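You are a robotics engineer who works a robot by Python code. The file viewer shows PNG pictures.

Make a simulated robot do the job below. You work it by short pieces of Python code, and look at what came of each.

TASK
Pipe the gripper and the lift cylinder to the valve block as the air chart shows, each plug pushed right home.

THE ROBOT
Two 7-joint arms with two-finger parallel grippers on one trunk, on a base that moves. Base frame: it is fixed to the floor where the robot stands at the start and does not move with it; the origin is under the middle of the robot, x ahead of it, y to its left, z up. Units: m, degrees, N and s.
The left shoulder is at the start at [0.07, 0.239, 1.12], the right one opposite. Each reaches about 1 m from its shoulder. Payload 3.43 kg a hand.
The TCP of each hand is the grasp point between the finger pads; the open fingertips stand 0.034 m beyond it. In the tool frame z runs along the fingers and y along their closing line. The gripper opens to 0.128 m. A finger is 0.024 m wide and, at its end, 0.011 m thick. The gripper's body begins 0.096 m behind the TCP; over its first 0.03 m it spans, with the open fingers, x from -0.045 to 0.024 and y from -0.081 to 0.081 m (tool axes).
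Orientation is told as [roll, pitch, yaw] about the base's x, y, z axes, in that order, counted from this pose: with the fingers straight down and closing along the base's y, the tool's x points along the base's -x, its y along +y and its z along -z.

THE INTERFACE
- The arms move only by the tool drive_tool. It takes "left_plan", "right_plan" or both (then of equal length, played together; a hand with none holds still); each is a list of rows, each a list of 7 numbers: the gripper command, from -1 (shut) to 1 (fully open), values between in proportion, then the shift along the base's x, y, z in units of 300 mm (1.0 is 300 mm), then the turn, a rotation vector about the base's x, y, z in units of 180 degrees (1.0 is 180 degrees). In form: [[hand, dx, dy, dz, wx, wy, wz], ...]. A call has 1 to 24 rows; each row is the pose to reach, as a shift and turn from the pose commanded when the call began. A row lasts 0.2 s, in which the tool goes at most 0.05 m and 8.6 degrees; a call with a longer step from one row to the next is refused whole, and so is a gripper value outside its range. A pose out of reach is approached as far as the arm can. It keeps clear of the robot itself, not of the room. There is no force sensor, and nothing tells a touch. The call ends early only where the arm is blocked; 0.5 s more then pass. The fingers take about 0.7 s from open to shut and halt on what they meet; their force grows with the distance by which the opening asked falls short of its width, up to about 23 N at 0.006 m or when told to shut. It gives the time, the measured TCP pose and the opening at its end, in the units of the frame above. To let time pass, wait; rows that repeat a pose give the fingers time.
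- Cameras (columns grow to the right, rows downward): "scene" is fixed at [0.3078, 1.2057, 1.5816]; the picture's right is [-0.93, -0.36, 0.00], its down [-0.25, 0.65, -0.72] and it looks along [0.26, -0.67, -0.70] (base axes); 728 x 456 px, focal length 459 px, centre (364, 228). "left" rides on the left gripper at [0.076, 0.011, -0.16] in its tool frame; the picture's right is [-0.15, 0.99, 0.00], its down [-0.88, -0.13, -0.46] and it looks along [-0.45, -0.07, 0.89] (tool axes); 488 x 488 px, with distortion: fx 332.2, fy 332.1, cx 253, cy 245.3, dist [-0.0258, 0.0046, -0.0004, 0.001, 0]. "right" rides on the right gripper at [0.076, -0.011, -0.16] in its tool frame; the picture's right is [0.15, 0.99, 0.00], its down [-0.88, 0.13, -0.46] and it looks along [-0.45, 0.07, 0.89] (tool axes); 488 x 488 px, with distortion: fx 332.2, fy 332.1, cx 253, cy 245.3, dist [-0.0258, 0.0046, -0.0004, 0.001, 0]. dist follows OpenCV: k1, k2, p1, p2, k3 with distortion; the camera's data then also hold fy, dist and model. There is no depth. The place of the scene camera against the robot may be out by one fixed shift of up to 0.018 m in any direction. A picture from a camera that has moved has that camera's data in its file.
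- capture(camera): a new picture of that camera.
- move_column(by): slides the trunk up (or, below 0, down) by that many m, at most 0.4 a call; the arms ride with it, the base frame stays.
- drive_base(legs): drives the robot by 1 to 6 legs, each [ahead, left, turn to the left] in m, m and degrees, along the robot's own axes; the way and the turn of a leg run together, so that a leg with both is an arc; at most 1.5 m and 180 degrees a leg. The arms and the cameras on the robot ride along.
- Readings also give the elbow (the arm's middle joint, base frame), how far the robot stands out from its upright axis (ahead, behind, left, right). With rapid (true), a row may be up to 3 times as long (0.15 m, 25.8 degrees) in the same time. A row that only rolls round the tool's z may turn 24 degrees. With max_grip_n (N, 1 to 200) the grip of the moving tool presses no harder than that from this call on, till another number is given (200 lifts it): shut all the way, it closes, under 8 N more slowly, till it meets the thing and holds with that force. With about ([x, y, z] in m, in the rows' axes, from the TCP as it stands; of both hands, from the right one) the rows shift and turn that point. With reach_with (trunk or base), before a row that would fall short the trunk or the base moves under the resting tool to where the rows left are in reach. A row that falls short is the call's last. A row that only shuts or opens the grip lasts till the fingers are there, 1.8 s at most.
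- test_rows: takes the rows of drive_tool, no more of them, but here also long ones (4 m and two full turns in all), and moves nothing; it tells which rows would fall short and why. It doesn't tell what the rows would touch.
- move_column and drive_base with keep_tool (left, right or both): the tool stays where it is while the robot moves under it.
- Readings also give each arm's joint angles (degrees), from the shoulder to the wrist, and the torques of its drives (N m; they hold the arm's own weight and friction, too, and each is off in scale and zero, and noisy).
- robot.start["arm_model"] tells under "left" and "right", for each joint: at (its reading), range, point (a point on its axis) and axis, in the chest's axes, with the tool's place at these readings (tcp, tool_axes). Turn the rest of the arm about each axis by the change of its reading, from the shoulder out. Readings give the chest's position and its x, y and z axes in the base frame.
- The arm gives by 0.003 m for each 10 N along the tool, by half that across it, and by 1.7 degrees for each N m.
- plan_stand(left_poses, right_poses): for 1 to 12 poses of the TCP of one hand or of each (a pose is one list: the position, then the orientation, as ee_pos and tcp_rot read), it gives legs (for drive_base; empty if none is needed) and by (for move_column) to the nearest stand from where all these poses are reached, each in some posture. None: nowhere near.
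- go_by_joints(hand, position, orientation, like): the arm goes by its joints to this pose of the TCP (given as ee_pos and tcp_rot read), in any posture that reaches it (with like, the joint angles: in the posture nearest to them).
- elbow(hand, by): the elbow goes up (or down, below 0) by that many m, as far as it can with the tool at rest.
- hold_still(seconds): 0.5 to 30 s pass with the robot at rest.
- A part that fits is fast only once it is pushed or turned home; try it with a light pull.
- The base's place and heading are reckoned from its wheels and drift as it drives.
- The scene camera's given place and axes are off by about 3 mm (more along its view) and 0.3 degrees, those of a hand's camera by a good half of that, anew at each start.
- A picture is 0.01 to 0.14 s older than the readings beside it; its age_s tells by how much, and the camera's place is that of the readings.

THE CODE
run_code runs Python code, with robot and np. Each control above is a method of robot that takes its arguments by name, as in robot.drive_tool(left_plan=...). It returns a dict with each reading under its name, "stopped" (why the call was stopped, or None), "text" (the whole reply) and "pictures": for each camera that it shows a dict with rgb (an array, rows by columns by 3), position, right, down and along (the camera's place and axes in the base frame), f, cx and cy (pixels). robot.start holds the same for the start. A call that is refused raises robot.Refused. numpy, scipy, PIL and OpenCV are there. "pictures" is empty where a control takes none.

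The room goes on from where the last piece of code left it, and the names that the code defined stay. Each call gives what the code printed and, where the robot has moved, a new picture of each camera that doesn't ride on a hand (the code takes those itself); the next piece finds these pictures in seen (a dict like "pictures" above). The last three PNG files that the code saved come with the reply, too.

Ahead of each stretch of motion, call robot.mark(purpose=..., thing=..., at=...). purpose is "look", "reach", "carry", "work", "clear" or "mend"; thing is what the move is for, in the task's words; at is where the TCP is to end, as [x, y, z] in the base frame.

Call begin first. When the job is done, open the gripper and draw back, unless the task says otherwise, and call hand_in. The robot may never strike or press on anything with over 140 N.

Request:
begin()

```text
The code runs in /workdir/runs/start0.
clock: 0.0
left_ee_pos: [0.4401, 0.4738, 1.1302]
left_tcp_rot: [0.0, 0.0, 0.1]
left_grip_width: 0.1281
left_joint angles: [-5.1, 122.4, 18.2, 109.7, 124.1, -89.2, 26.3]
left_joint torques: [9.88, 19.05, 7.35, -4.86, 0.18, -0.13, -0.04]
left_elbow: [0.1219, 0.6, 1.3548]
right_ee_pos: [0.3612, 0.0244, 1.1483]
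right_tcp_rot: [-0.2, 0.1, -0.1]
right_grip_width: 0.1281
right_joint angles: [125.6, 13.9, -82.0, 115.3, -51.9, 89.2, -76.4]
right_joint torques: [16.43, 0.49, 9.09, -1.8, -0.15, -0.02, -0.29]
right_elbow: [0.4144, -0.312, 1.3697]
trunk travel left (down, up): [-0.6, 0.34]
robot x, y, heading: [0.0006, -0.0029, -0.1]
stands out: [0.497, 0.299, 0.685, 0.376]
chest position: [0.0036, 0.0019, 1.1199]
chest axes: [[1.0, 0.0, -0.0029], [0.0, 1.0, -0.0017], [0.0029, 0.0017, 1.0]]
at 0 s; pictures: scene
```

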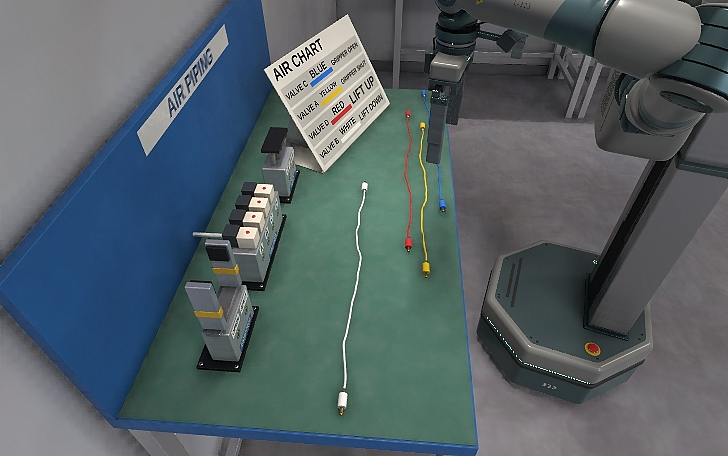

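```python
from PIL import Image
import cv2
print(robot.start.keys())
print(robot.start['arm_model'])
def save(p,name,scale=1,crop=None):
    im=Image.fromarray(p['rgb'] if isinstance(p,dict) else p)
    if crop: im=im.crop(crop)
    if scale!=1: im=im.resize((int(im.width*scale),int(im.height*scale)),Image.LANCZOS)
    im.save(name)
P={}
for c in ['scene','left','right']:
    r=robot.capture(camera=c)
    P[c]=r['pictures'][c]
    print({k:v for k,v in P[c].items() if k!='rgb'})
save(P['scene'],'scene.png',2)
save(P['left'],'l.png',2)
save(P['right'],'r.png',2)
```

```text
dict_keys(['stopped', 'text', 'clock', 'left_ee_pos', 'left_tcp_rot', 'left_grip_width', 'left_joint angles', 'left_joint torques', 'left_elbow', 'right_ee_pos', 'right_tcp_rot', 'right_grip_width', 'right_joint angles', 'right_joint torques', 'right_elbow', 'trunk travel left (down, up)', 'robot x, y, heading', 'stands out', 'chest position', 'chest axes', 'pictures', 'arm_model'])
{'left': {'at': [-5.11, 122.39, 18.16, 109.72, 124.1, -89.16, 26.3], 'range': [[-66.0, 170.0], [-23.0, 147.0], [-147.0, 147.0], [2.0, 144.0], [-164.0, 164.0], [-115.0, 115.0], [-172.0, 172.0]], 'point': [[0.0667, 0.1614, 0.0008], [0.0667, 0.2375, 0.001], [0.0727, 0.3459, 0.0697], [0.1181, 0.5934, 0.2361], [0.2268, 0.5699, 0.2533], [0.4321, 0.4687, 0.2508], [0.4324, 0.4688, 0.1958]], 'axis': [[0.0, -1.0, -0.0017], [0.9963, 0.0002, -0.0862], [-0.0462, -0.8435, -0.5352], [0.2414, 0.5105, -0.8253], [-0.8969, 0.4421, 0.0111], [-0.4422, -0.8969, -0.0048], [-0.0053, -0.0028, 1.0]], 'slides': [False, False, False, False, False, False, False], 'tcp': [0.4334, 0.4693, 0.0148], 'tool_axes': [[-1.0, -0.0011, -0.0053], [-0.0011, 1.0, 0.0028], [0.0053, 0.0028, -1.0]]}, 'right': {'at': [125.63, 13.9, -82.02, 115.27, -51.89, 89.18, -76.4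], 'range': [[-66.0, 170.0], [-23.0, 147.0], [-147.0, 147.0], [2.0, 144.0], [-164.0, 164.0], [-115.0, 115.0], [-172.0, 172.0]], 'point': [[0.0667, -0.1652, 0.0003], [0.0667, -0.2414, 0.0001], [0.1679, -0.2724, 0.0731], [0.4077, -0.3133, 0.2515], [0.4072, -0.2024, 0.2703], [0.3534, 0.0201, 0.2674], [0.3536, 0.0202, 0.2124]], 'axis': [[0.0, -1.0, -0.0017], [0.5849, 0.0014, -0.8111], [0.7874, -0.2412, 0.5673], [-0.6063, -0.1361, 0.7835], [-0.235, 0.9719, -0.013], [-0.972, -0.2351, -0.0053], [0.0048, 0.0025, -1.0]], 'slides': [False, False, False, False, False, False, False], 'tcp': [0.3545, 0.0207, 0.0314], 'tool_axes': [[-1.0, 0.0001, -0.0048], [0.0001, 1.0, 0.0025], [0.0048, 0.0025, -1.0]]}}
{'position': array([0.3078, 1.2057, 1.5816]), 'right': array([-0.9315, -0.3636,  0.    ]), 'down': array([-0.2535,  0.6494, -0.7169]), 'along': array([ 0.2607, -0.6679, -0.6971]), 'f': 458.6, 'cx': 364.0, 'cy': 228.0, 'age_s': 0.047}
{'position': array([0.3643, 0.4837, 1.29  ]), 'right': array([ 0.1448,  0.9895, -0.0011]), 'down': array([ 0.8812, -0.1285,  0.4551]), 'along': array([ 0.45  , -0.0669, -0.8905]), 'f': 332.2, 'cx': 253.0, 'cy': 245.3, 'fy': 332.1, 'dist': array([-0.0258,  0.0046, -0.0004,  0.001 ,  0.    ]), 'model': 'radial', 'age_s': 0.049}
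{'position': array([0.2857, 0.0133, 1.3074]), 'right': array([-1.457e-01,  9.893e-01, -4.000e-04]), 'down': array([0.8811, 0.1299, 0.4547]), 'along': array([ 0.4499,  0.066 , -0.8906]), 'f': 332.2, 'cx': 253.0, 'cy': 245.3, 'fy': 332.1, 'dist': array([-0.0258,  0.0046, -0.0004,  0.001 ,  0.    ]), 'model': 'radial', 'age_s': 0.017}
at 0 s; pictures: scene.png, l.png, r.png
```

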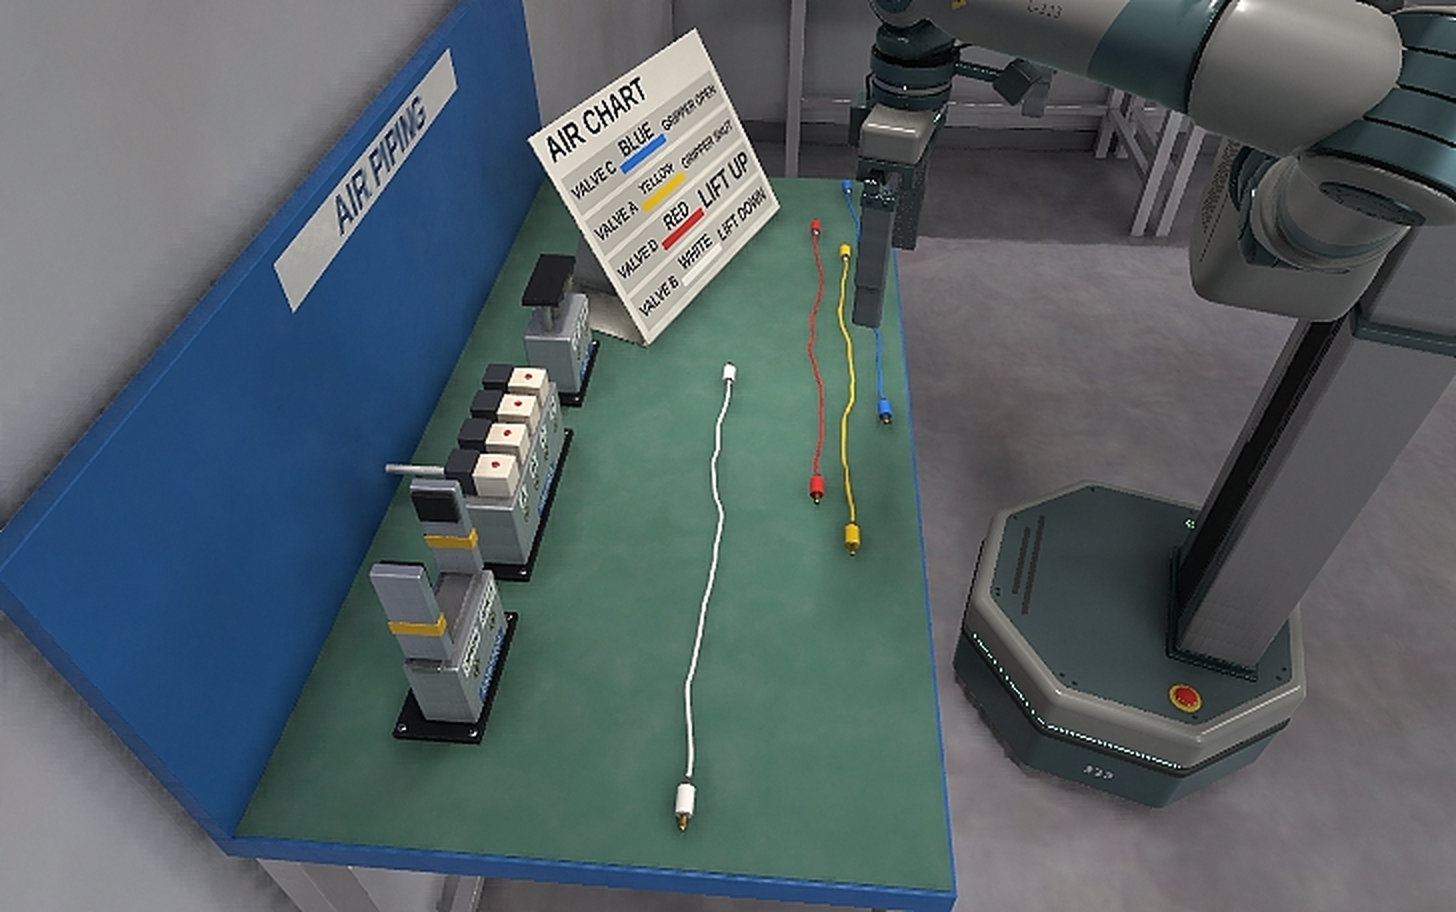

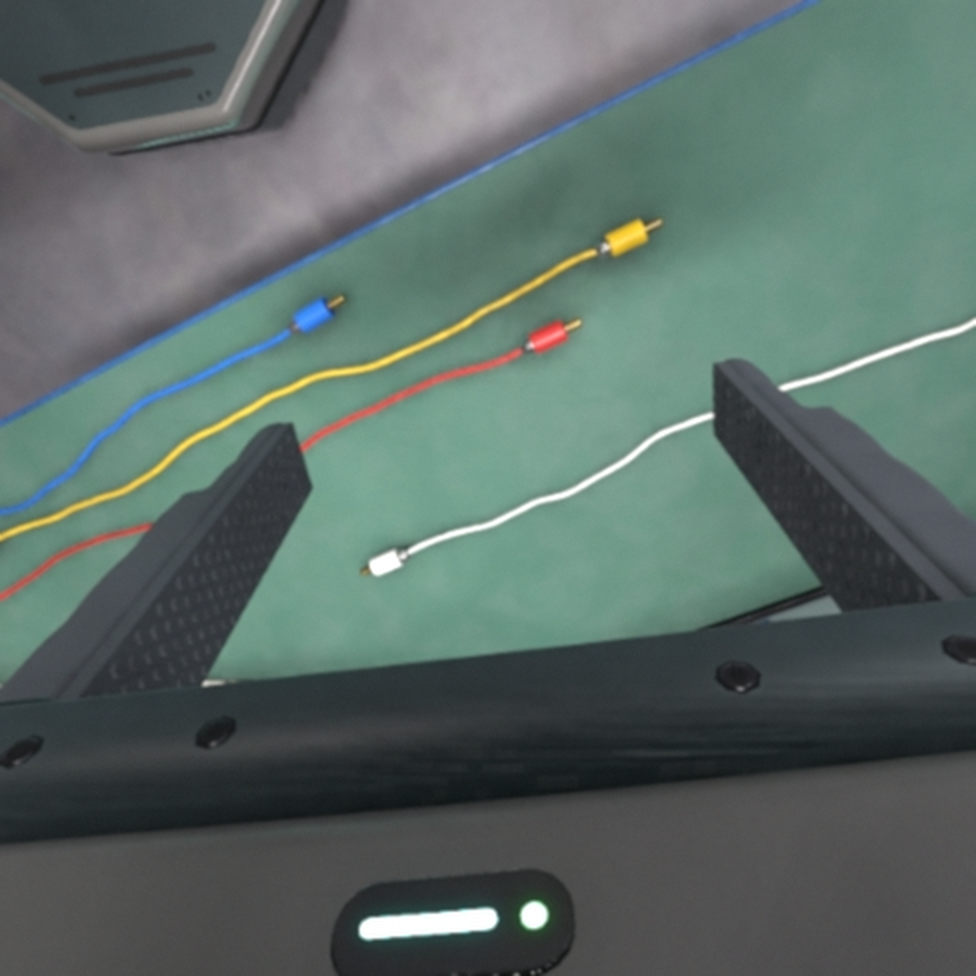

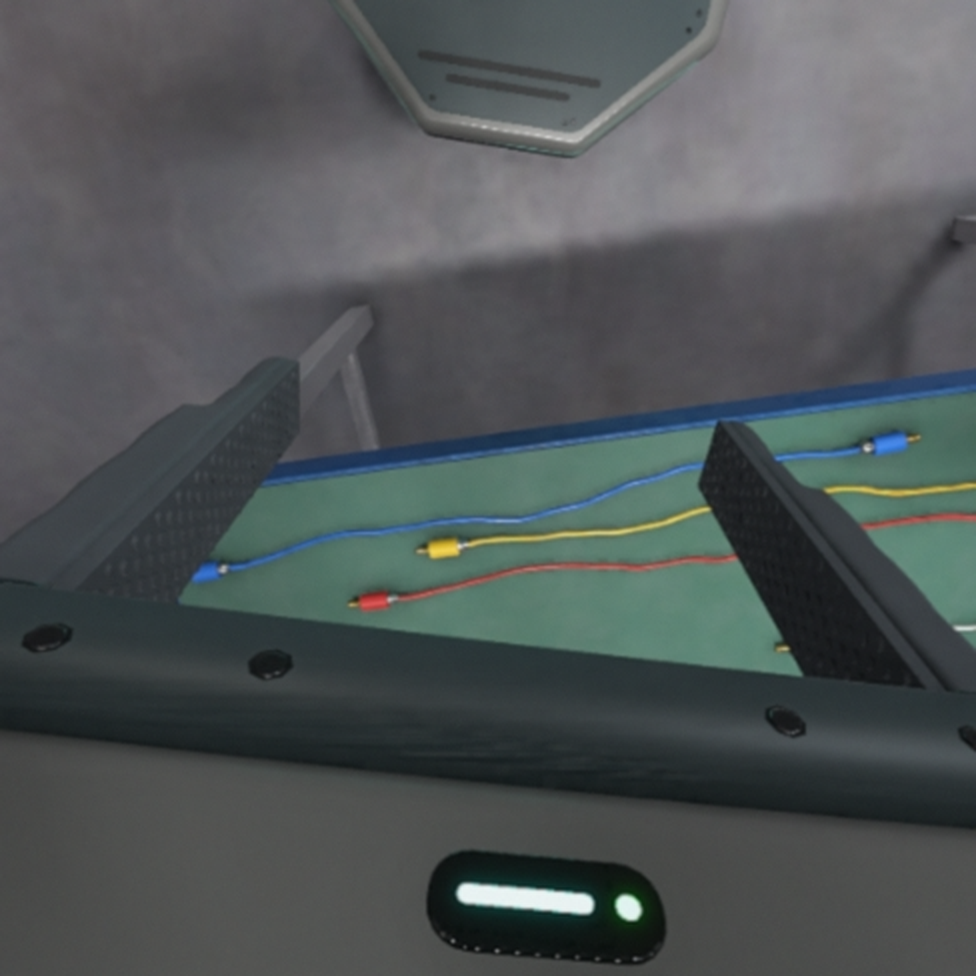

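```python
from scipy.spatial.transform import Rotation as Rot
def ray(p,u,v):
    if 'dist' in p:
        K=np.array([[p['f'],0,p['cx']],[0,p.get('fy',p['f']),p['cy']],[0,0,1]])
        x,y=cv2.undistortPoints(np.array([[[u,v]]],float),K,np.array(p['dist']))[0,0]
    else:
        x=(u-p['cx'])/p['f'];y=(v-p['cy'])/p['f']
    d=x*np.array(p['right'])+y*np.array(p['down'])+np.array(p['along'])
    return np.array(p['position']),d/np.linalg.norm(d)
def proj(p,X):
    X=np.atleast_2d(np.array(X,float))-np.array(p['position'])
    c=np.stack([X@p['right'],X@p['down'],X@p['along']],1)
    if 'dist' in p:
        K=np.array([[p['f'],0,p['cx']],[0,p.get('fy',p['f']),p['cy']],[0,0,1]])
        uv=cv2.projectPoints(c,np.zeros(3),np.zeros(3),K,np.array(p['dist']))[0][:,0]
    else:
        uv=np.stack([c[:,0]/c[:,2]*p['f']+p['cx'],c[:,1]/c[:,2]*p['f']+p['cy']],1)
    return uv[0] if len(uv)==1 else uv
def tri(obs):
    A=np.zeros((3,3));b=np.zeros(3);rs=[]
    for p,u,v in obs:
        o,d=ray(p,u,v);M=np.eye(3)-np.outer(d,d);A+=M;b+=M@o;rs.append((o,M))
    X=np.linalg.solve(A,b)
    return X,[float(np.linalg.norm(M@(X-o))) for o,M in rs]
def onz(p,u,v,z):
    o,d=ray(p,u,v);return o+d*(z-o[2])/d[2]
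def zoom(p,box,name,s=6,grid=10,marks=None):
    x0,y0,x1,y1=box
    im=cv2.resize(p['rgb'][y0:y1,x0:x1],None,fx=s,fy=s,interpolation=cv2.INTER_CUBIC).copy()
    if grid:
        for x in range((x0//grid+1)*grid,x1,grid):
            X=int((x-x0+.5)*s);cv2.line(im,(X,0),(X,8),(255,255,0),1);cv2.putText(im,str(x),(X-12,20),0,0.38,(255,255,0),1)
        for y in range((y0//grid+1)*grid,y1,grid):
            Y=int((y-y0+.5)*s);cv2.line(im,(0,Y),(8,Y),(255,255,0),1);cv2.putText(im,str(y),(10,Y+4),0,0.38,(255,255,0),1)
    if marks is not None:
        for u,v in np.atleast_2d(marks):
            cv2.drawMarker(im,(int((u-x0+.5)*s),int((v-y0+.5)*s)),(255,0,255),cv2.MARKER_CROSS,9,1)
    if name: Image.fromarray(im).save(name)
    return im
P0=dict(P)
zoom(P['scene'],(170,220,300,385),'a.png',7)
zoom(P['scene'],(210,115,330,300),'b.png',7)
zoom(P['scene'],(255,5,400,180),'c.png',6)
np.set_printoptions(precision=4,suppress=True)
for nm,s,l,r in [('blue1',(885/2,409/2),(313/2,315/2),(889/2,443/2)),('yel1',(852/2,536/2),(627/2,237/2),None),('red1',(817/2,486/2),(547/2,336/2),None),('wh2',(729/2,372/2),(385/2,562/2),None),('red2',(816/2,227/2),None,(374/2,601/2)),('yel2',(845/2,251/2),None,(444/2,549/2))]:
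    o=[(P['scene'],*s)]
    if l:o.append((P['left'],*l))
    if r:o.append((P['right'],*r))
    print(nm,tri(o))
print(tri([(P['left'],313/2,315/2),(P['right'],889/2,443/2)]))
```

```text
blue1 (array([0.4406, 0.3381, 0.8317]), [0.0030227463880650924, 0.0024609181709541283, 0.0005649586642034902])
yel1 (array([0.4215, 0.5537, 0.832 ]), [0.002476541666487104, 0.0024765416664869954])
red1 (array([0.4788, 0.4949, 0.8311]), [0.0021989451906410705, 0.002198945190641328])
wh2 (array([0.6444, 0.3423, 0.8333]), [0.0012162809263664843, 0.0012162809263661567])
red2 (array([ 0.6498, -0.0503,  0.8305]), [0.0017599927272171076, 0.0017599927272170502])
yel2 (array([0.5862, 0.0051, 0.8325]), [0.0013486564360451043, 0.0013486564360450973])
(array([0.4422, 0.3381, 0.8317]), [0.0009356145714248676, 0.0009356145714248159])
at 0 s; pictures: a.png, b.png, c.png
```

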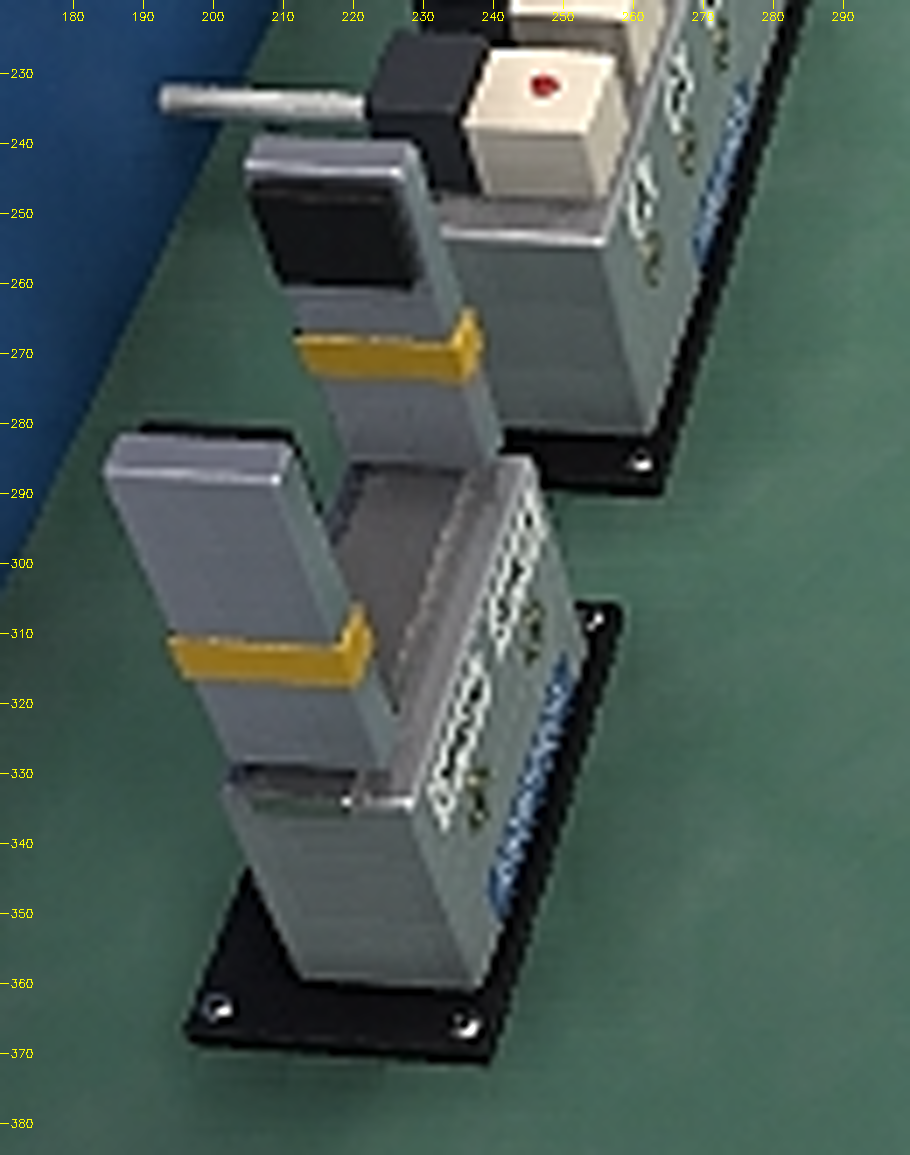

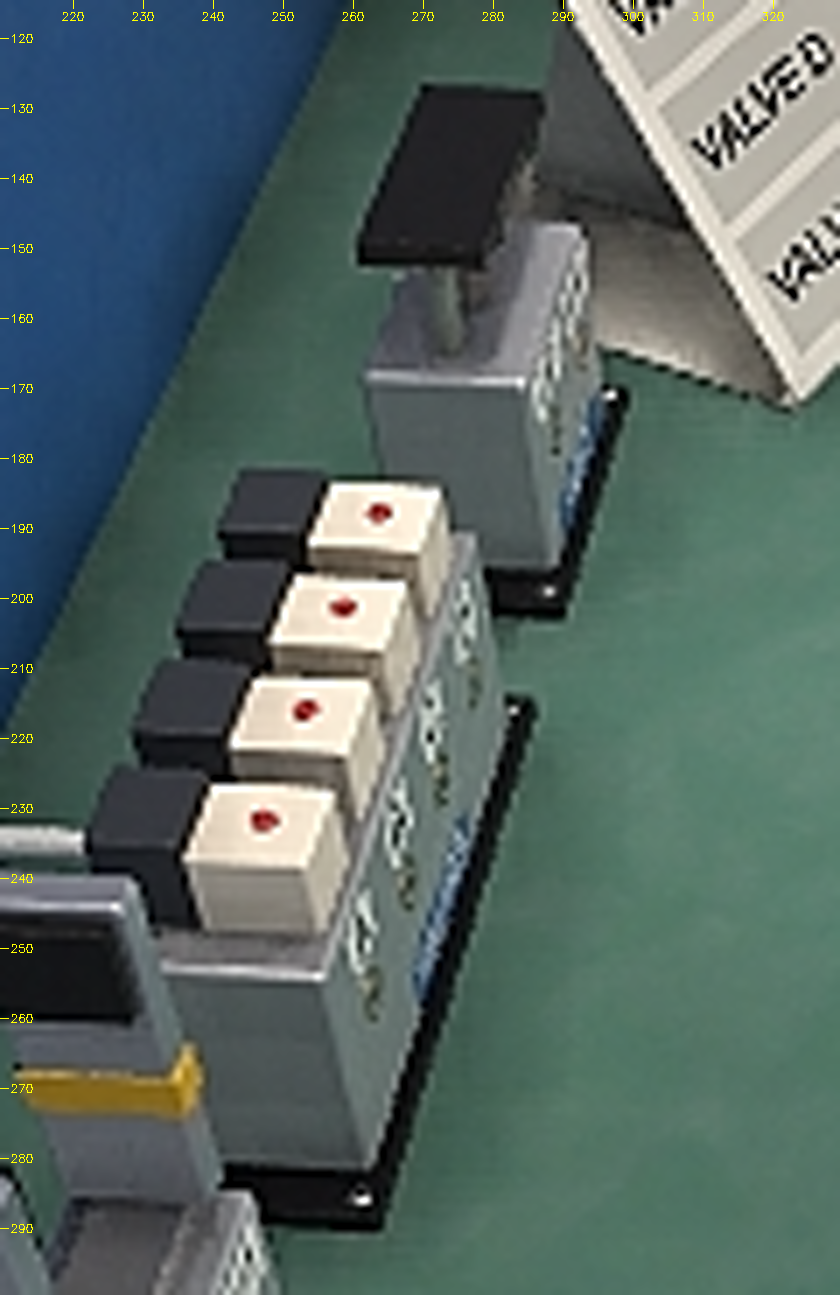

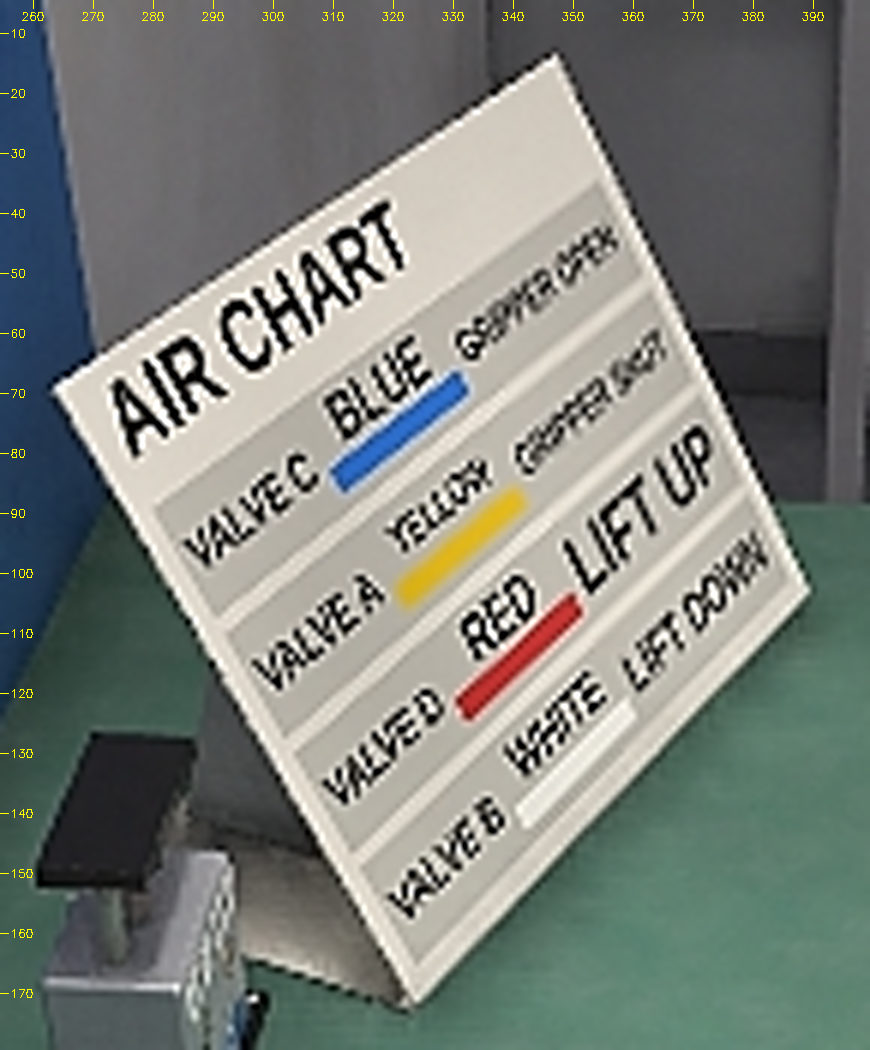

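```python
S=P0['scene'];zt=0.822
for nm,uv,z in [('corner near front',(952/2,890/2),zt),('front far',(893/2,250/2),zt),('back near',(236/2,836/2),zt),('back far',(545/2,180/2),zt),('far edge',(830/2,180/2),zt),
 ('grip plate near front',(239.7,371),zt),('grip plate far front',(258.5,308),zt),('grip plate near back',(196.5,368.5),zt),
 ('valve plate near front',(264.5,290),zt),('valve plate far front',(286,216),zt),
 ('lift plate near front',(290.3,202.6),zt),('lift plate far front',(299.3,171.5),zt),
 ('chart near bottom',(323,172.5),zt),('chart far bottom',(389.5,103),zt),
 ('grip block near front bottom',(238,360),zt+.006),('valve block near front bottom',(262.5,281),zt+.006),('lift block near front bottom',(289,195.5),zt+.006),
 ('wh1',(685/2,800/2),.832),('wh1 tip',(682/2,828/2),.832),('blue2',(847/2,187/2),.832)]:
    print(nm,onz(S,*uv,z))
L=P0['left'];R=P0['right']
print(onz(L,0,421/2,zt),onz(L,810/2,3/2,zt),onz(R,262/2,484/2,zt),onz(R,975/2,392/2,zt))
zoom(L,(130,95,345,190),'a.png',6)
zoom(L,(165,260,225,300),'b.png',12)
zoom(R,(80,255,260,320),'c.png',7)
```

```text
corner near front [0.2442 0.8763 0.822 ]
front far [ 0.5204 -0.04    0.822 ]
back near [0.8085 1.05   0.822 ]
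back far [ 1.1328 -0.0421  0.822 ]
far edge [ 0.6761 -0.2204  0.822 ]
grip plate near front [0.666 0.903 0.822]
grip plate far front [0.7058 0.7706 0.822 ]
grip plate near back [0.7414 0.9272 0.822 ]
valve plate near front [0.7178 0.7262 0.822 ]
valve plate far front [0.7846 0.508  0.822 ]
lift plate near front [0.7982 0.4599 0.822 ]
lift plate far front [0.836  0.3365 0.822 ]
chart near bottom [0.7741 0.3171 0.822 ]
chart far bottom [ 0.7287 -0.1042  0.822 ]
grip block near front bottom [0.6779 0.8878 0.828 ]
valve block near front bottom [0.7306 0.7106 0.828 ]
lift block near front bottom [0.8104 0.4426 0.828 ]
wh1 [0.4702 0.8896 0.832 ]
wh1 tip [0.4631 0.9126 0.832 ]
blue2 [ 0.6376 -0.1886  0.832 ]
[0.4862 0.0749 0.822 ] [0.3112 0.6694 0.822 ] [ 0.5541 -0.1496  0.822 ] [0.394  0.3939 0.822 ]
at 0 s; pictures: a.png, b.png, c.png
```

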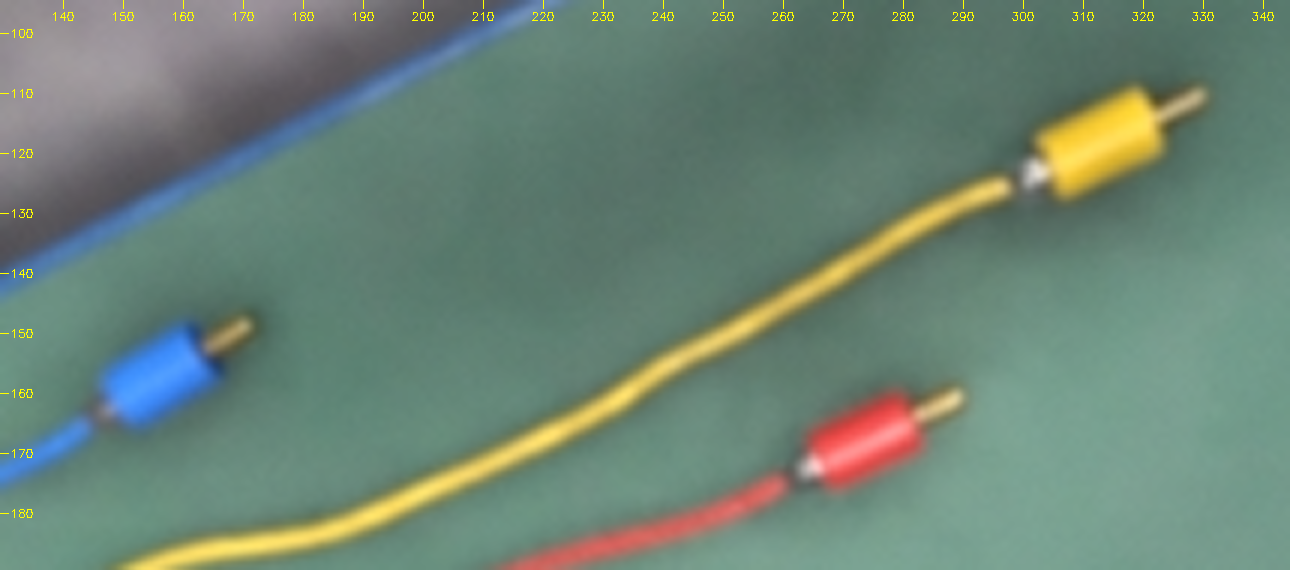

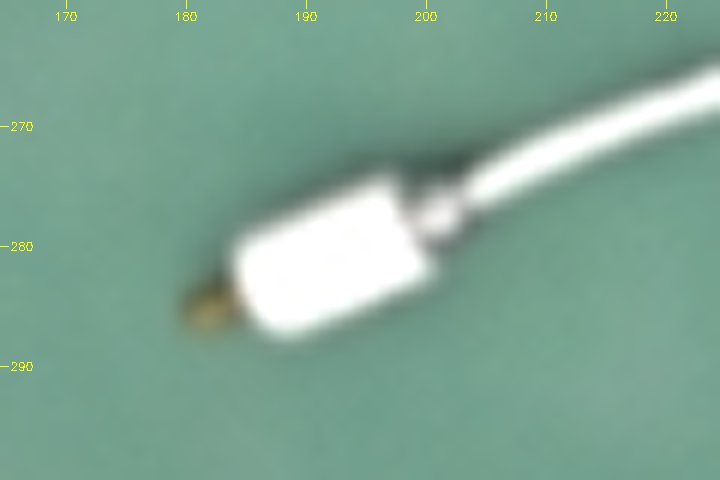

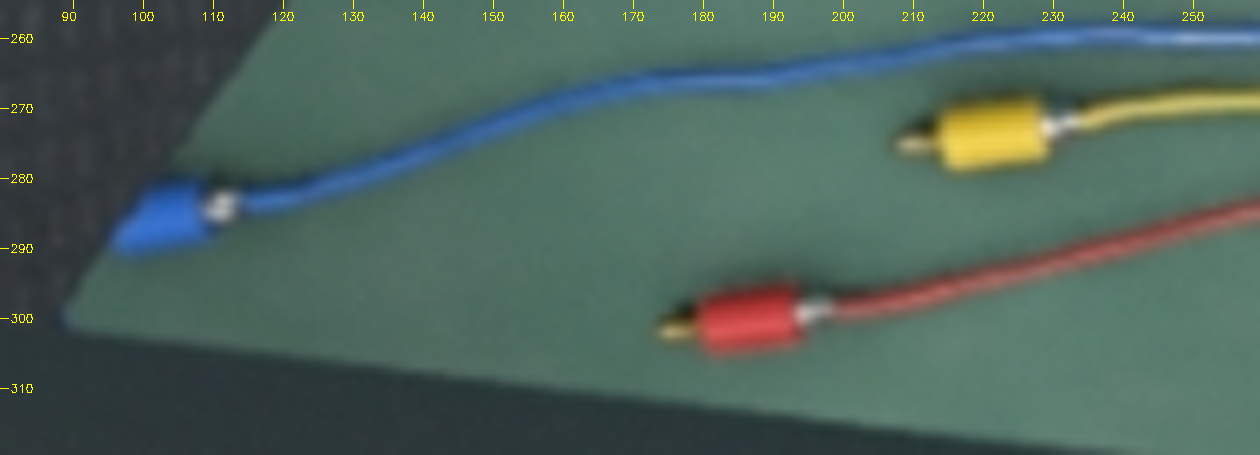

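```python
TH=np.radians(16.4)
N=np.array([np.cos(TH),np.sin(TH),0]);T=np.array([-np.sin(TH),np.cos(TH),0]);Z=np.array([0,0,1.])
def tb(X): X=np.array(X);return np.stack([X@N,X@T,X@Z],-1)
def bt(n,t,z): return n*N+t*T+z*Z
def onplane(p,u,v,nrm,c):
    o,d=ray(p,u,v);return o+d*(c-o@nrm)/(d@nrm)
for nm,uv in [('g1',(238,333.5)),('g2',(245.7,310)),('v1',(262.7,256.5)),('v2',(267.6,240.3)),('v3',(272.5,226)),('v4',(277.3,212)),('l1',(289,176)),('l2',(292.5,165)),('g top near',(228,334.5)),('g top far',(245,285)),('v top near',(256,253.5)),('v top far',(277,191)),('l top near',(284.5,169)),('l top far',(292.5,147))]:
    print(nm,tb(onplane(S,*uv,N,0.901)))
for nm,uv,t in [('gfinger top front',(209.5,288.5),.655),('gfinger top back',(185.5,287.5),.655),('valve cube top',(253,238.5),.468),('lift plat front',(278,150.5),.19),('lift plat back',(261,150.5),.19)]:
    print(nm,tb(onplane(S,*uv,T,t)))
a=onz(S,323,172.5,zt);b=onz(S,389.5,103,zt);e=(b-a)/np.linalg.norm(b-a)
print('chart',tb(a),tb(b),tb(onplane(S,263.5,69,e,a@e)),tb(onplane(S,347.5,14,e,b@e)))
for zz in (.2,.25,.3):
  print(zz,onz(L,75/2,150/2,zz),onz(L,255/2,130/2,zz),onz(R,425/2,135/2,zz),onz(R,578/2,157/2,zz))
print('leg foot',tb(onz(R,365/2,310/2,0.02)),tb(onz(R,965/2,228/2,0.02)))
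print(robot.start['text'])
zoom(S,(380,80,470,290),'a.png',6)
zoom(S,(100,400,500,456),'b.png',3)
```

```text
g1 [0.901  0.6315 0.8702]
g2 [0.901  0.5802 0.8703]
v1 [0.901  0.447  0.8735]
v2 [0.901  0.4022 0.876 ]
v3 [0.901  0.3567 0.875 ]
v4 [0.901  0.3091 0.8739]
l1 [0.901  0.1759 0.875 ]
l2 [0.901 0.131 0.876]
g top near [0.901  0.6617 0.9138]
g top far [0.901  0.5556 0.9143]
v top near [0.901  0.4758 0.9139]
v top far [0.901  0.2862 0.9174]
l top near [0.901  0.2047 0.9183]
l top far [0.901  0.1089 0.9161]
gfinger top front [0.9076 0.655  1.0287]
gfinger top back [0.9456 0.655  1.027 ]
valve cube top [0.9032 0.468  0.948 ]
lift plat front [0.9145 0.19   0.9604]
lift plat back [0.9556 0.19   0.9579]
chart [0.8321 0.0857 0.822 ] [ 0.6697 -0.3057  0.822 ] [0.97   0.0284 1.0828] [ 0.8091 -0.3636  1.0797]
0.2 [ 0.2627 -0.1484  0.2   ] [0.2793 0.1253 0.2   ] [ 0.2786 -0.1094  0.2   ] [0.2748 0.12   0.2   ]
0.25 [ 0.2674 -0.1194  0.25  ] [0.2832 0.1417 0.25  ] [ 0.279  -0.1039  0.25  ] [0.2753 0.1152 0.25  ]
0.3 [ 0.272  -0.0904  0.3   ] [0.2871 0.1582 0.3   ] [ 0.2793 -0.0983  0.3   ] [0.2758 0.1104 0.3   ]
leg foot [ 0.5062 -0.3735  0.02  ] [0.5115 0.7462 0.02  ]
clock: 0.0
left_ee_pos: [0.4401, 0.4738, 1.1302]
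left_tcp_rot: [0.0, 0.0, 0.1]
left_grip_width: 0.1281
left_joint angles: [-5.1, 122.4, 18.2, 109.7, 124.1, -89.2, 26.3]
left_joint torques: [9.88, 19.05, 7.35, -4.86, 0.18, -0.13, -0.04]
left_elbow: [0.1219, 0.6, 1.3548]
right_ee_pos: [0.3612, 0.0244, 1.1483]
right_tcp_rot: [-0.2, 0.1, -0.1]
right_grip_width: 0.1281
right_joint angles: [125.6, 13.9, -82.0, 115.3, -51.9, 89.2, -76.4]
right_joint torques: [16.43, 0.49, 9.09, -1.8, -0.15, -0.02, -0.29]
right_elbow: [0.4144, -0.312, 1.3697]
trunk travel left (down, up): [-0.6, 0.34]
robot x, y, heading: [0.0006, -0.0029, -0.1]
stands out: [0.497, 0.299, 0.685, 0.376]
chest position: [0.0036, 0.0019, 1.1199]
chest axes: [[1.0, 0.0, -0.0029], [0.0, 1.0, -0.0017], [0.0029, 0.0017, 1.0]]
at 0 s; pictures: a.png, b.png
```

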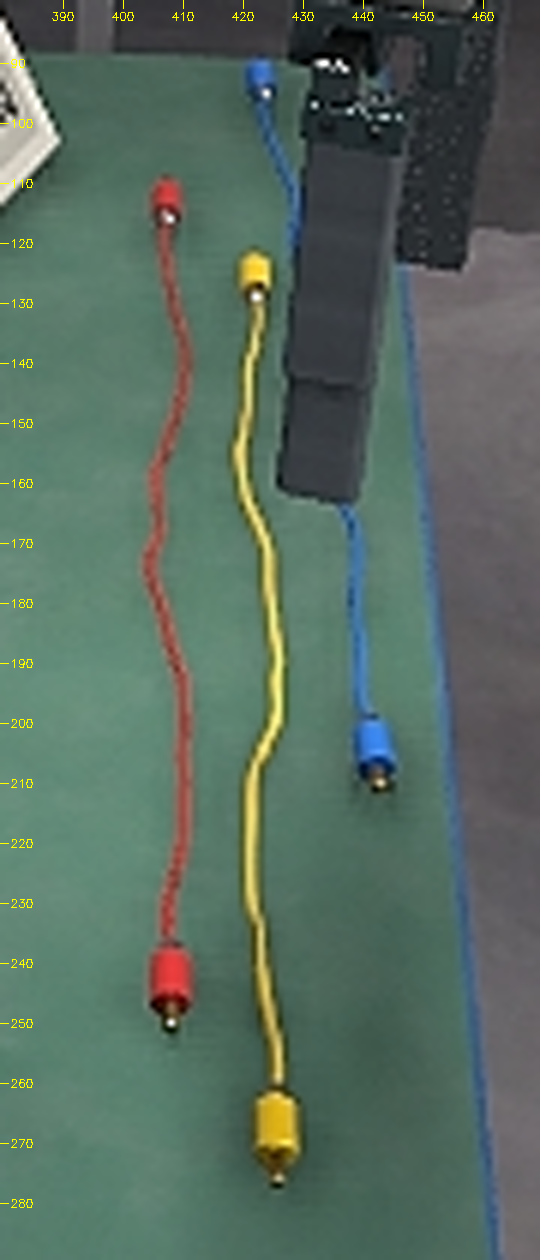

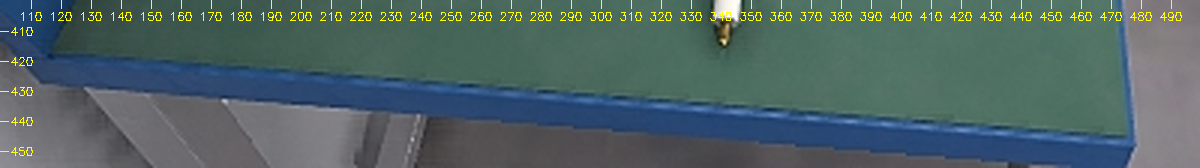

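```python
R0=np.diag([-1.,1,-1])
def Rm(rpy): return Rot.from_euler('xyz',rpy,degrees=True).as_matrix()@R0
def rpy(Rr): return Rot.from_matrix(Rr@R0.T).as_euler('xyz',degrees=True)
AM=robot.start['arm_model']
def fk(h,q):
    m=AM[h];Rr=np.eye(3);p=np.zeros(3);pts=[]
    for i in range(7):
        a=np.array(m['axis'][i]);a=a/np.linalg.norm(a);c=np.array(m['point'][i])
        pts.append(Rr@c+p)
        Ri=Rot.from_rotvec(a*np.radians(q[i]-m['at'][i])).as_matrix()
        p=Rr@(c-Ri@c)+p;Rr=Rr@Ri
    return Rr@np.array(m['tcp'])+p,Rr@np.array(m['tool_axes']).T,np.array(pts)
def jac(h,q):
    p,Rr,_=fk(h,q);J=np.zeros((6,7))
    for i in range(7):
        q2=np.array(q,float);q2[i]+=.01;p2,R2,_=fk(h,q2)
        J[:3,i]=(p2-p)/np.radians(.01);J[3:,i]=Rot.from_matrix(R2@Rr.T).as_rotvec()/np.radians(.01)
    return J
def track(h,q,p1,R1,n=12):
    q=np.array(q,float);p0,Ra,_=fk(h,q);rv=Rot.from_matrix(R1@Ra.T).as_rotvec();rg=np.array(AM[h]['range']);mm=999
    for k in range(1,n+1):
        pt=p0+(p1-p0)*k/n;Rt=Rot.from_rotvec(rv*k/n).as_matrix()@Ra
        for it in range(3):
            p,Rr,_=fk(h,q);e=np.r_[pt-p,Rot.from_matrix(Rt@Rr.T).as_rotvec()];J=jac(h,q)
            Ji=J.T@np.linalg.inv(J@J.T+1e-5*np.eye(6))
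            x=(q-rg.mean(1))/(np.diff(rg)[:,0]/2)
            q=q+np.degrees(Ji@e)+((np.eye(7)-Ji@J)@(-3*x**5) if it==0 else 0)
        mm=min(mm,np.min(np.minimum(q-rg[:,0],rg[:,1]-q)))
    return q,mm,np.linalg.norm(fk(h,q)[0]-p1)
seq={'left':[(.702,.721,.832,90),(.885,.402,.875,0),(.599,.34,.832,90),(.885,.309,.875,0),(.56,.412,.832,90),(.885,.58,.875,0),(.518,.2,.832,90),(.885,.63,.875,0)],
'right':[(.715,.147,.832,-90),(.885,.131,.875,0),(.609,-.231,.832,-90),(.885,.176,.875,0),(.564,-.16,.832,-90),(.885,.447,.875,0),(.558,-.361,.832,-90),(.885,.357,.875,0)]}
for bn,btt,bz in [(.18,.22,1.12),(.18,.22,1.25)]:
  print('stand',bn,btt,bz)
  for h in seq:
    q=AM[h]['at']
    for n,t,z,y in seq[h]:
        Rr=Rm([0,-30,y]);p=np.array([n-bn,t-btt,z-bz])-0.026*Rr[:,2]
        q,mm,er=track(h,q,p,Rr)
        print(h,n,t,np.round(q),round(mm),round(er,4),'elbow',np.round(fk(h,q)[2][3]+[bn,btt,bz],2))
ps={h:[list(bt(n,t,z)-0.026*Rm([0,-30,y+16.4])[:,2])+[0,-30,y+16.4] for n,t,z,y in seq[h]] for h in seq}
print(robot.plan_stand(left_poses=ps['left'],right_poses=ps['right'])['text'])
```

```text
stand 0.18 0.22 1.12
left 0.702 0.721 [-50. 142.  14. 114.  86. -61. 150.] 5 0.0 elbow [0.53 0.71 1.32]
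left 0.885 0.402 [-58. 156.  38. 107.  72. -41.  90.] -9 0.0 elbow [0.6  0.61 1.31]
left 0.599 0.34 [-71. 173.  58. 122. 102. -84. 195.] -26 0.0 elbow [0.66 0.48 1.25]
left 0.885 0.309 [-70. 158.  58. 104.  70. -59.  90.] -26 0.0 elbow [0.64 0.59 1.25]
left 0.56 0.412 [-73. 162.  59. 135.  96. -88. 201.] -29 0.0 elbow [0.65 0.56 1.23]
left 0.885 0.58 [-59. 132.  40. 105.  75. -43.  63.] -19 0.0 elbow [0.52 0.76 1.26]
left 0.518 0.2 [-76. 192.  69. 114. 109. -89. 208.] -45 0.0 elbow [0.65 0.34 1.21]
left 0.885 0.63 [-59. 126.  41. 102.  78. -43.  53.] -39 0.0 elbow [0.49 0.79 1.24]
right 0.715 0.147 [ 111.   -0. -127.   97.  -73.   83.   -5.] 20 0.0 elbow [0.65 0.01 1.25]
right 0.885 0.131 [ 113.   20. -125.  103. -108.   56.  -89.] 20 0.0 elbow [ 0.63 -0.14  1.26]
right 0.609 -0.231 [ 116.   59. -135.  133. -105.   93.  -18.] 11 0.0 elbow [ 0.48 -0.37  1.2 ]
right 0.885 0.176 [ 106.   18. -115.  100. -110.   64.  -90.] 11 0.0 elbow [ 0.65 -0.12  1.22]
right 0.564 -0.16 [ 107.   52. -124.  142. -101.   99.   -1.] 2 0.0 elbow [ 0.53 -0.34  1.18]
right 0.885 0.447 [  98.  -17. -107.   62. -105.   72.  -96.] 4 0.0 elbow [0.64 0.13 1.17]
right 0.558 -0.361 [ 117.   86. -130.  132. -118.  101.  -44.] 6 0.0 elbow [ 0.31 -0.45  1.13]
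right 0.885 0.357 [ 100.   -4. -108.   79. -107.   72.  -91.] 7 0.0 elbow [0.67 0.04 1.19]
stand 0.18 0.22 1.25
left 0.702 0.721 [-69. 141.  20. 107.  74. -59. 160.] -3 0.0 elbow [0.57 0.72 1.34]
left 0.885 0.402 [-71. 160.  33. 103.  53. -37. 108.] -13 0.0 elbow [0.64 0.59 1.36]
left 0.599 0.34 [-91. 172.  58. 115.  85. -90. 198.] -26 0.0 elbow [0.67 0.49 1.23]
left 0.885 0.309 [-80. 163.  50.  99.  57. -51. 101.] -25 0.0 elbow [0.66 0.56 1.31]
left 0.56 0.412 [-93. 162.  56. 127.  78. -92. 203.] -31 0.0 elbow [0.66 0.56 1.22]
left 0.885 0.58 [-67. 142.  25. 101.  52. -26.  90.] -24 0.0 elbow [0.58 0.71 1.36]
left 0.518 0.2 [-99. 190.  66. 107.  90. -97. 210.] -43 0.0 elbow [0.66 0.35 1.17]
left 0.885 0.63 [-66. 138.  22.  98.  57. -22.  82.] -38 0.0 elbow [0.56 0.73 1.36]
right 0.715 0.147 [  97.   -3. -132.   91.  -83.   78.   -2.] 15 0.0 elbow [0.67 0.02 1.28]
right 0.885 0.131 [ 103.   14. -135.   99. -122.   47.  -76.] 12 0.0 elbow [ 0.66 -0.1   1.33]
right 0.609 -0.231 [  96.   55. -134.  125. -119.   86.  -12.] 12 0.0 elbow [ 0.51 -0.36  1.25]
right 0.885 0.176 [  95.   15. -122.   96. -123.   58.  -82.] 14 0.0 elbow [ 0.67 -0.1   1.27]
right 0.564 -0.16 [  85.   50. -123.  134. -119.   97.    1.] 10 0.0 elbow [ 0.54 -0.33  1.2 ]
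right 0.885 0.447 [  85.  -19. -111.   56. -115.   66.  -93.] 4 0.0 elbow [0.64 0.15 1.21]
right 0.558 -0.361 [  93.   79. -129.  125. -130.   85.  -33.] 12 0.0 elbow [ 0.36 -0.44  1.23]
right 0.885 0.357 [  88.   -6. -112.   75. -119.   67.  -87.] 14 0.0 elbow [0.67 0.05 1.22]
legs: [[0.15, 0.45, 0.0]]
by: 0.1
at 0 s; pictures: scene
```

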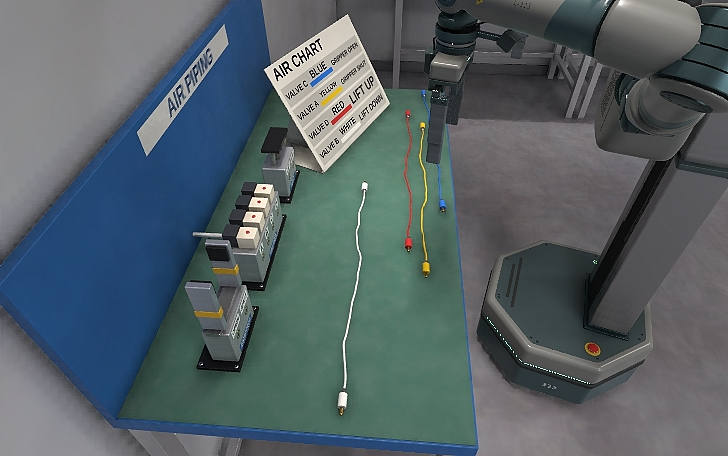

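```python
st=robot.start
def rows_from(p0,Ra,poses,g=0):
    out=[]
    for p,Rr in poses:
        out.append([g]+list((np.array(p)-p0)/.3)+list(Rot.from_matrix(Rr@Ra.T).as_rotvec()/np.pi))
    return out
for bn,btt,dz in [(.18,.22,0),(.18,.22,.15),(.18,.22,.3),(.18,.15,.2)]:
  print('=====stand',bn,btt,dz)
  for h in seq:
    poses=[]
    for n,t,z,y in seq[h]:
        Rr=Rm([0,-30,y]);p=np.array([n-bn,t-btt,z-dz])-0.026*Rr[:,2];poses.append((p,Rr))
    try:
        r=robot.test_rows(**{h+'_plan':rows_from(np.array(st[h+'_ee_pos']),Rm(st[h+'_tcp_rot']),poses)})
        print(h,r['text'])
    except Exception as ex: print(h,ex)
print(r.keys())
```

```text
=====stand 0.18 0.22 0
left left hand would fall short: row 2, 3, 4, 5, 6, 7, 8 (row 2: joint 1, 2 at its end (1 is at the shoulder); short by 0.013 m and 3.0 degrees; another posture of the arm reaches the last pose; with reach_with the robot looks for a place from which the rows are in reach)
right row 8 goes too far
=====stand 0.18 0.22 0.15
left left hand would fall short: row 1, 2, 3, 4, 5, 6, 7, 8 (row 1: joint 1, 2 at its end (1 is at the shoulder); short by 0.016 m and 3.0 degrees; another posture of the arm reaches the last pose; with reach_with the robot looks for a place from which the rows are in reach)
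right row 8 goes too far
=====stand 0.18 0.22 0.3
left left hand would fall short: row 1, 2, 3, 4, 5, 6, 7, 8 (row 1: joint 1, 2 at its end (1 is at the shoulder); short by 0.143 m and 23.0 degrees; another posture of the arm reaches the last pose; with reach_with the robot looks for a place from which the rows are in reach)
right row 8 goes too far
=====stand 0.18 0.15 0.2
left left hand would fall short: row 1, 2, 3, 4, 5, 6, 7, 8 (row 1: joint 1, 2 at its end (1 is at the shoulder); short by 0.047 m and 9.0 degrees; another posture of the arm reaches the last pose; with reach_with the robot looks for a place from which the rows are in reach)
right row 8 goes too far
dict_keys(['stopped', 'text', 'left hand would fall short', 'pictures'])
at 0 s; pictures: scene
```

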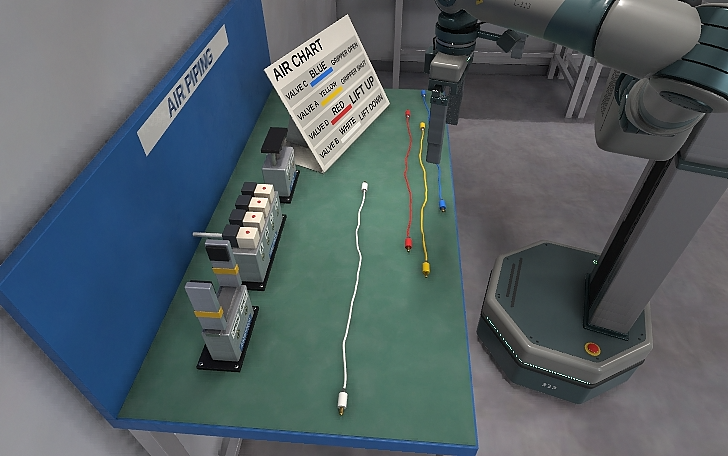

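```python
def trial(sq,bn,btt,dz,mir=False,tilt=30):
    poses=[]
    for n,t,z,y in sq:
        s=-1 if mir else 1
        Rr=Rm([0,-tilt,s*y]);p=np.array([n-bn,s*(t-btt),z-dz])-0.026*Rr[:,2];poses.append((p,Rr))
    try:
        return robot.test_rows(right_plan=rows_from(np.array(st['right_ee_pos']),Rm(st['right_tcp_rot']),poses))['text'][:230]
    except Exception as ex: return str(ex)
for bn,btt,dz in [(.18,.22,0),(.18,.22,.12),(.2,.25,0.06),(.2,.25,.2)]:
    print('=====stand',bn,btt,dz)
    print('R',trial(seq['right'][:6],bn,btt,dz));print('R2',trial(seq['right'][4:],bn,btt,dz))
    print('L',trial(seq['left'][:6],bn,btt,dz,True));print('L2',trial(seq['left'][4:],bn,btt,dz,True))
```

```text
=====stand 0.18 0.22 0
R every row is in reach
R2 right hand would fall short: row 1 (row 1: joint 4 at its end (1 is at the shoulder); short by 0.212 m and 40.0 degrees; another posture of the arm reaches the last pose; with reach_with the robot looks for a place from which the 
L every row is in reach
L2 every row is in reach
=====stand 0.18 0.22 0.12
R every row is in reach
R2 right hand would fall short: row 1 (row 1: joint 4 at its end (1 is at the shoulder); short by 0.298 m and 49.0 degrees; another posture of the arm reaches the last pose; with reach_with the robot looks for a place from which the 
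L every row is in reach
L2 every row is in reach
=====stand 0.2 0.25 0.06
R every row is in reach
R2 right hand would fall short: row 1, 2 (row 1: joint 4 at its end (1 is at the shoulder); short by 0.309 m and 53.0 degrees; another posture of the arm reaches the last pose; with reach_with the robot looks for a place from which t
L every row is in reach
L2 every row is in reach
=====stand 0.2 0.25 0.2
R every row is in reach
R2 right hand would fall short: row 1, 2 (row 1: joint 4 at its end (1 is at the shoulder); short by 0.401 m and 57.0 degrees; another posture of the arm reaches the last pose; with reach_with the robot looks for a place from which t
L every row is in reach
L2 every row is in reach
at 0 s; pictures: scene
```

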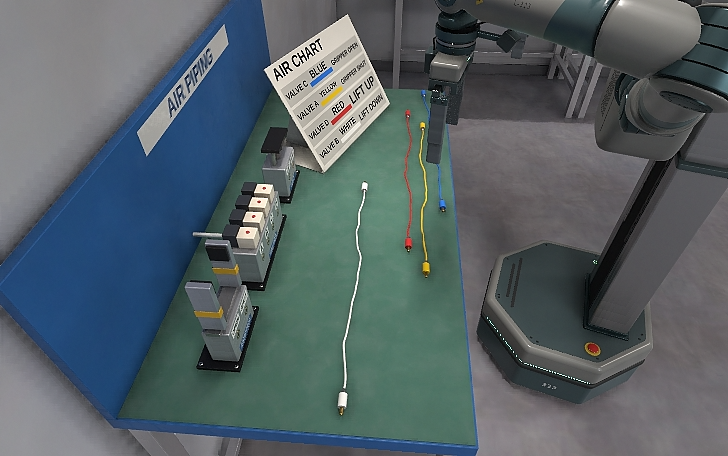

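```python
sr=seq['right'];sl=seq['left']
hov=lambda x:(x[0],x[1],x[2]+.08,x[3])
for bn,btt,dz in [(.15,.22,0),(.15,.24,.0),(.16,.24,0.1),(.13,.24,0)]:
    print('=====stand',bn,btt,dz)
    print('R',trial(sr[:4],bn,btt,dz));print('R2',trial([sr[3],hov(sr[4]),sr[4],sr[5],hov(sr[6]),sr[6],sr[7]],bn,btt,dz))
    print('L',trial(sl[:4],bn,btt,dz,True));print('L2',trial([sl[3],hov(sl[4]),sl[4],sl[5],hov(sl[6]),sl[6],sl[7]],bn,btt,dz,True))
bn,btt,bz=.15,.24,1.12
for h in seq:
    q=AM['right']['at']
    for n,t,z,y in seq[h]:
        Rr=Rm([0,-30,y]);p=np.array([n-bn,t-btt,z-bz])-0.026*Rr[:,2]
        q,mm,er=track(h,q,p,Rr)
        print(h,n,t,np.round(q),round(mm),round(er,4),'elbow',np.round(fk(h,q)[2][3]+[bn,btt,bz],2))
print(fk('left',AM['right']['at'])[:2])
```

```text
=====stand 0.15 0.22 0
R every row is in reach
R2 every row is in reach
L every row is in reach
L2 every row is in reach
=====stand 0.15 0.24 0.0
R every row is in reach
R2 every row is in reach
L every row is in reach
L2 every row is in reach
=====stand 0.16 0.24 0.1
R every row is in reach
R2 every row is in reach
L every row is in reach
L2 every row is in reach
=====stand 0.13 0.24 0
R every row is in reach
R2 every row is in reach
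L every row is in reach
L2 every row is in reach
left 0.702 0.721 [ 108.   54. -126.  109. -105.   91.  -36.] 13 0.0 elbow [0.48 0.81 1.19]
left 0.885 0.402 [ 104.   32. -115.  101. -111.   61. -103.] 22 0.0 elbow [0.59 0.68 1.2 ]
left 0.599 0.34 [  97.   11. -108.  115.  -84.  101.   13.] 14 0.0 elbow [0.64 0.53 1.17]
left 0.885 0.309 [ 103.   21. -112.   96. -111.   65.  -97.] 14 0.0 elbow [0.62 0.6  1.2 ]
left 0.56 0.412 [  98.   20. -111.  128.  -86.  100.   17.] 15 0.0 elbow [0.63 0.59 1.17]
left 0.885 0.58 [ 107.   50. -118.  100. -108.   54. -123.] 15 0.0 elbow [0.5  0.79 1.19]
left 0.518 0.2 [  94.  -10. -103.  107.  -77.  102.   26.] 12 0.0 elbow [0.63 0.37 1.15]
left 0.885 0.63 [ 108.   54. -120.   97. -105.   52. -130.] 13 0.0 elbow [0.48 0.81 1.19]
right 0.715 0.147 [ 109.    2. -127.   94.  -75.   84.  -10.] 20 0.0 elbow [0.63 0.01 1.24]
right 0.885 0.131 [ 111.   22. -124.   98. -107.   55.  -95.] 20 0.0 elbow [ 0.6  -0.13  1.25]
right 0.609 -0.231 [ 114.   60. -133.  127. -106.   93.  -24.] 14 0.0 elbow [ 0.44 -0.36  1.2 ]
right 0.885 0.176 [ 105.   19. -115.   96. -109.   63.  -96.] 16 0.0 elbow [ 0.62 -0.11  1.21]
right 0.564 -0.16 [ 106.   54. -123.  137. -102.  100.   -9.] 7 0.0 elbow [ 0.48 -0.33  1.18]
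right 0.885 0.447 [  97.  -15. -106.   59. -105.   71. -100.] 8 0.0 elbow [0.62 0.14 1.16]
right 0.558 -0.361 [ 114.   84. -127.  126. -118.   98.  -48.] 12 0.0 elbow [ 0.29 -0.42  1.13]
right 0.885 0.357 [  99.   -2. -107.   76. -108.   70.  -96.] 13 0.0 elbow [0.64 0.05 1.18]
(array([ 0.3545, -0.0246,  0.0313]), array([[-1.    , -0.0002,  0.0048],
       [-0.0002,  1.    ,  0.0008],
       [-0.0048,  0.0008, -1.    ]]))
at 0 s; pictures: scene
```

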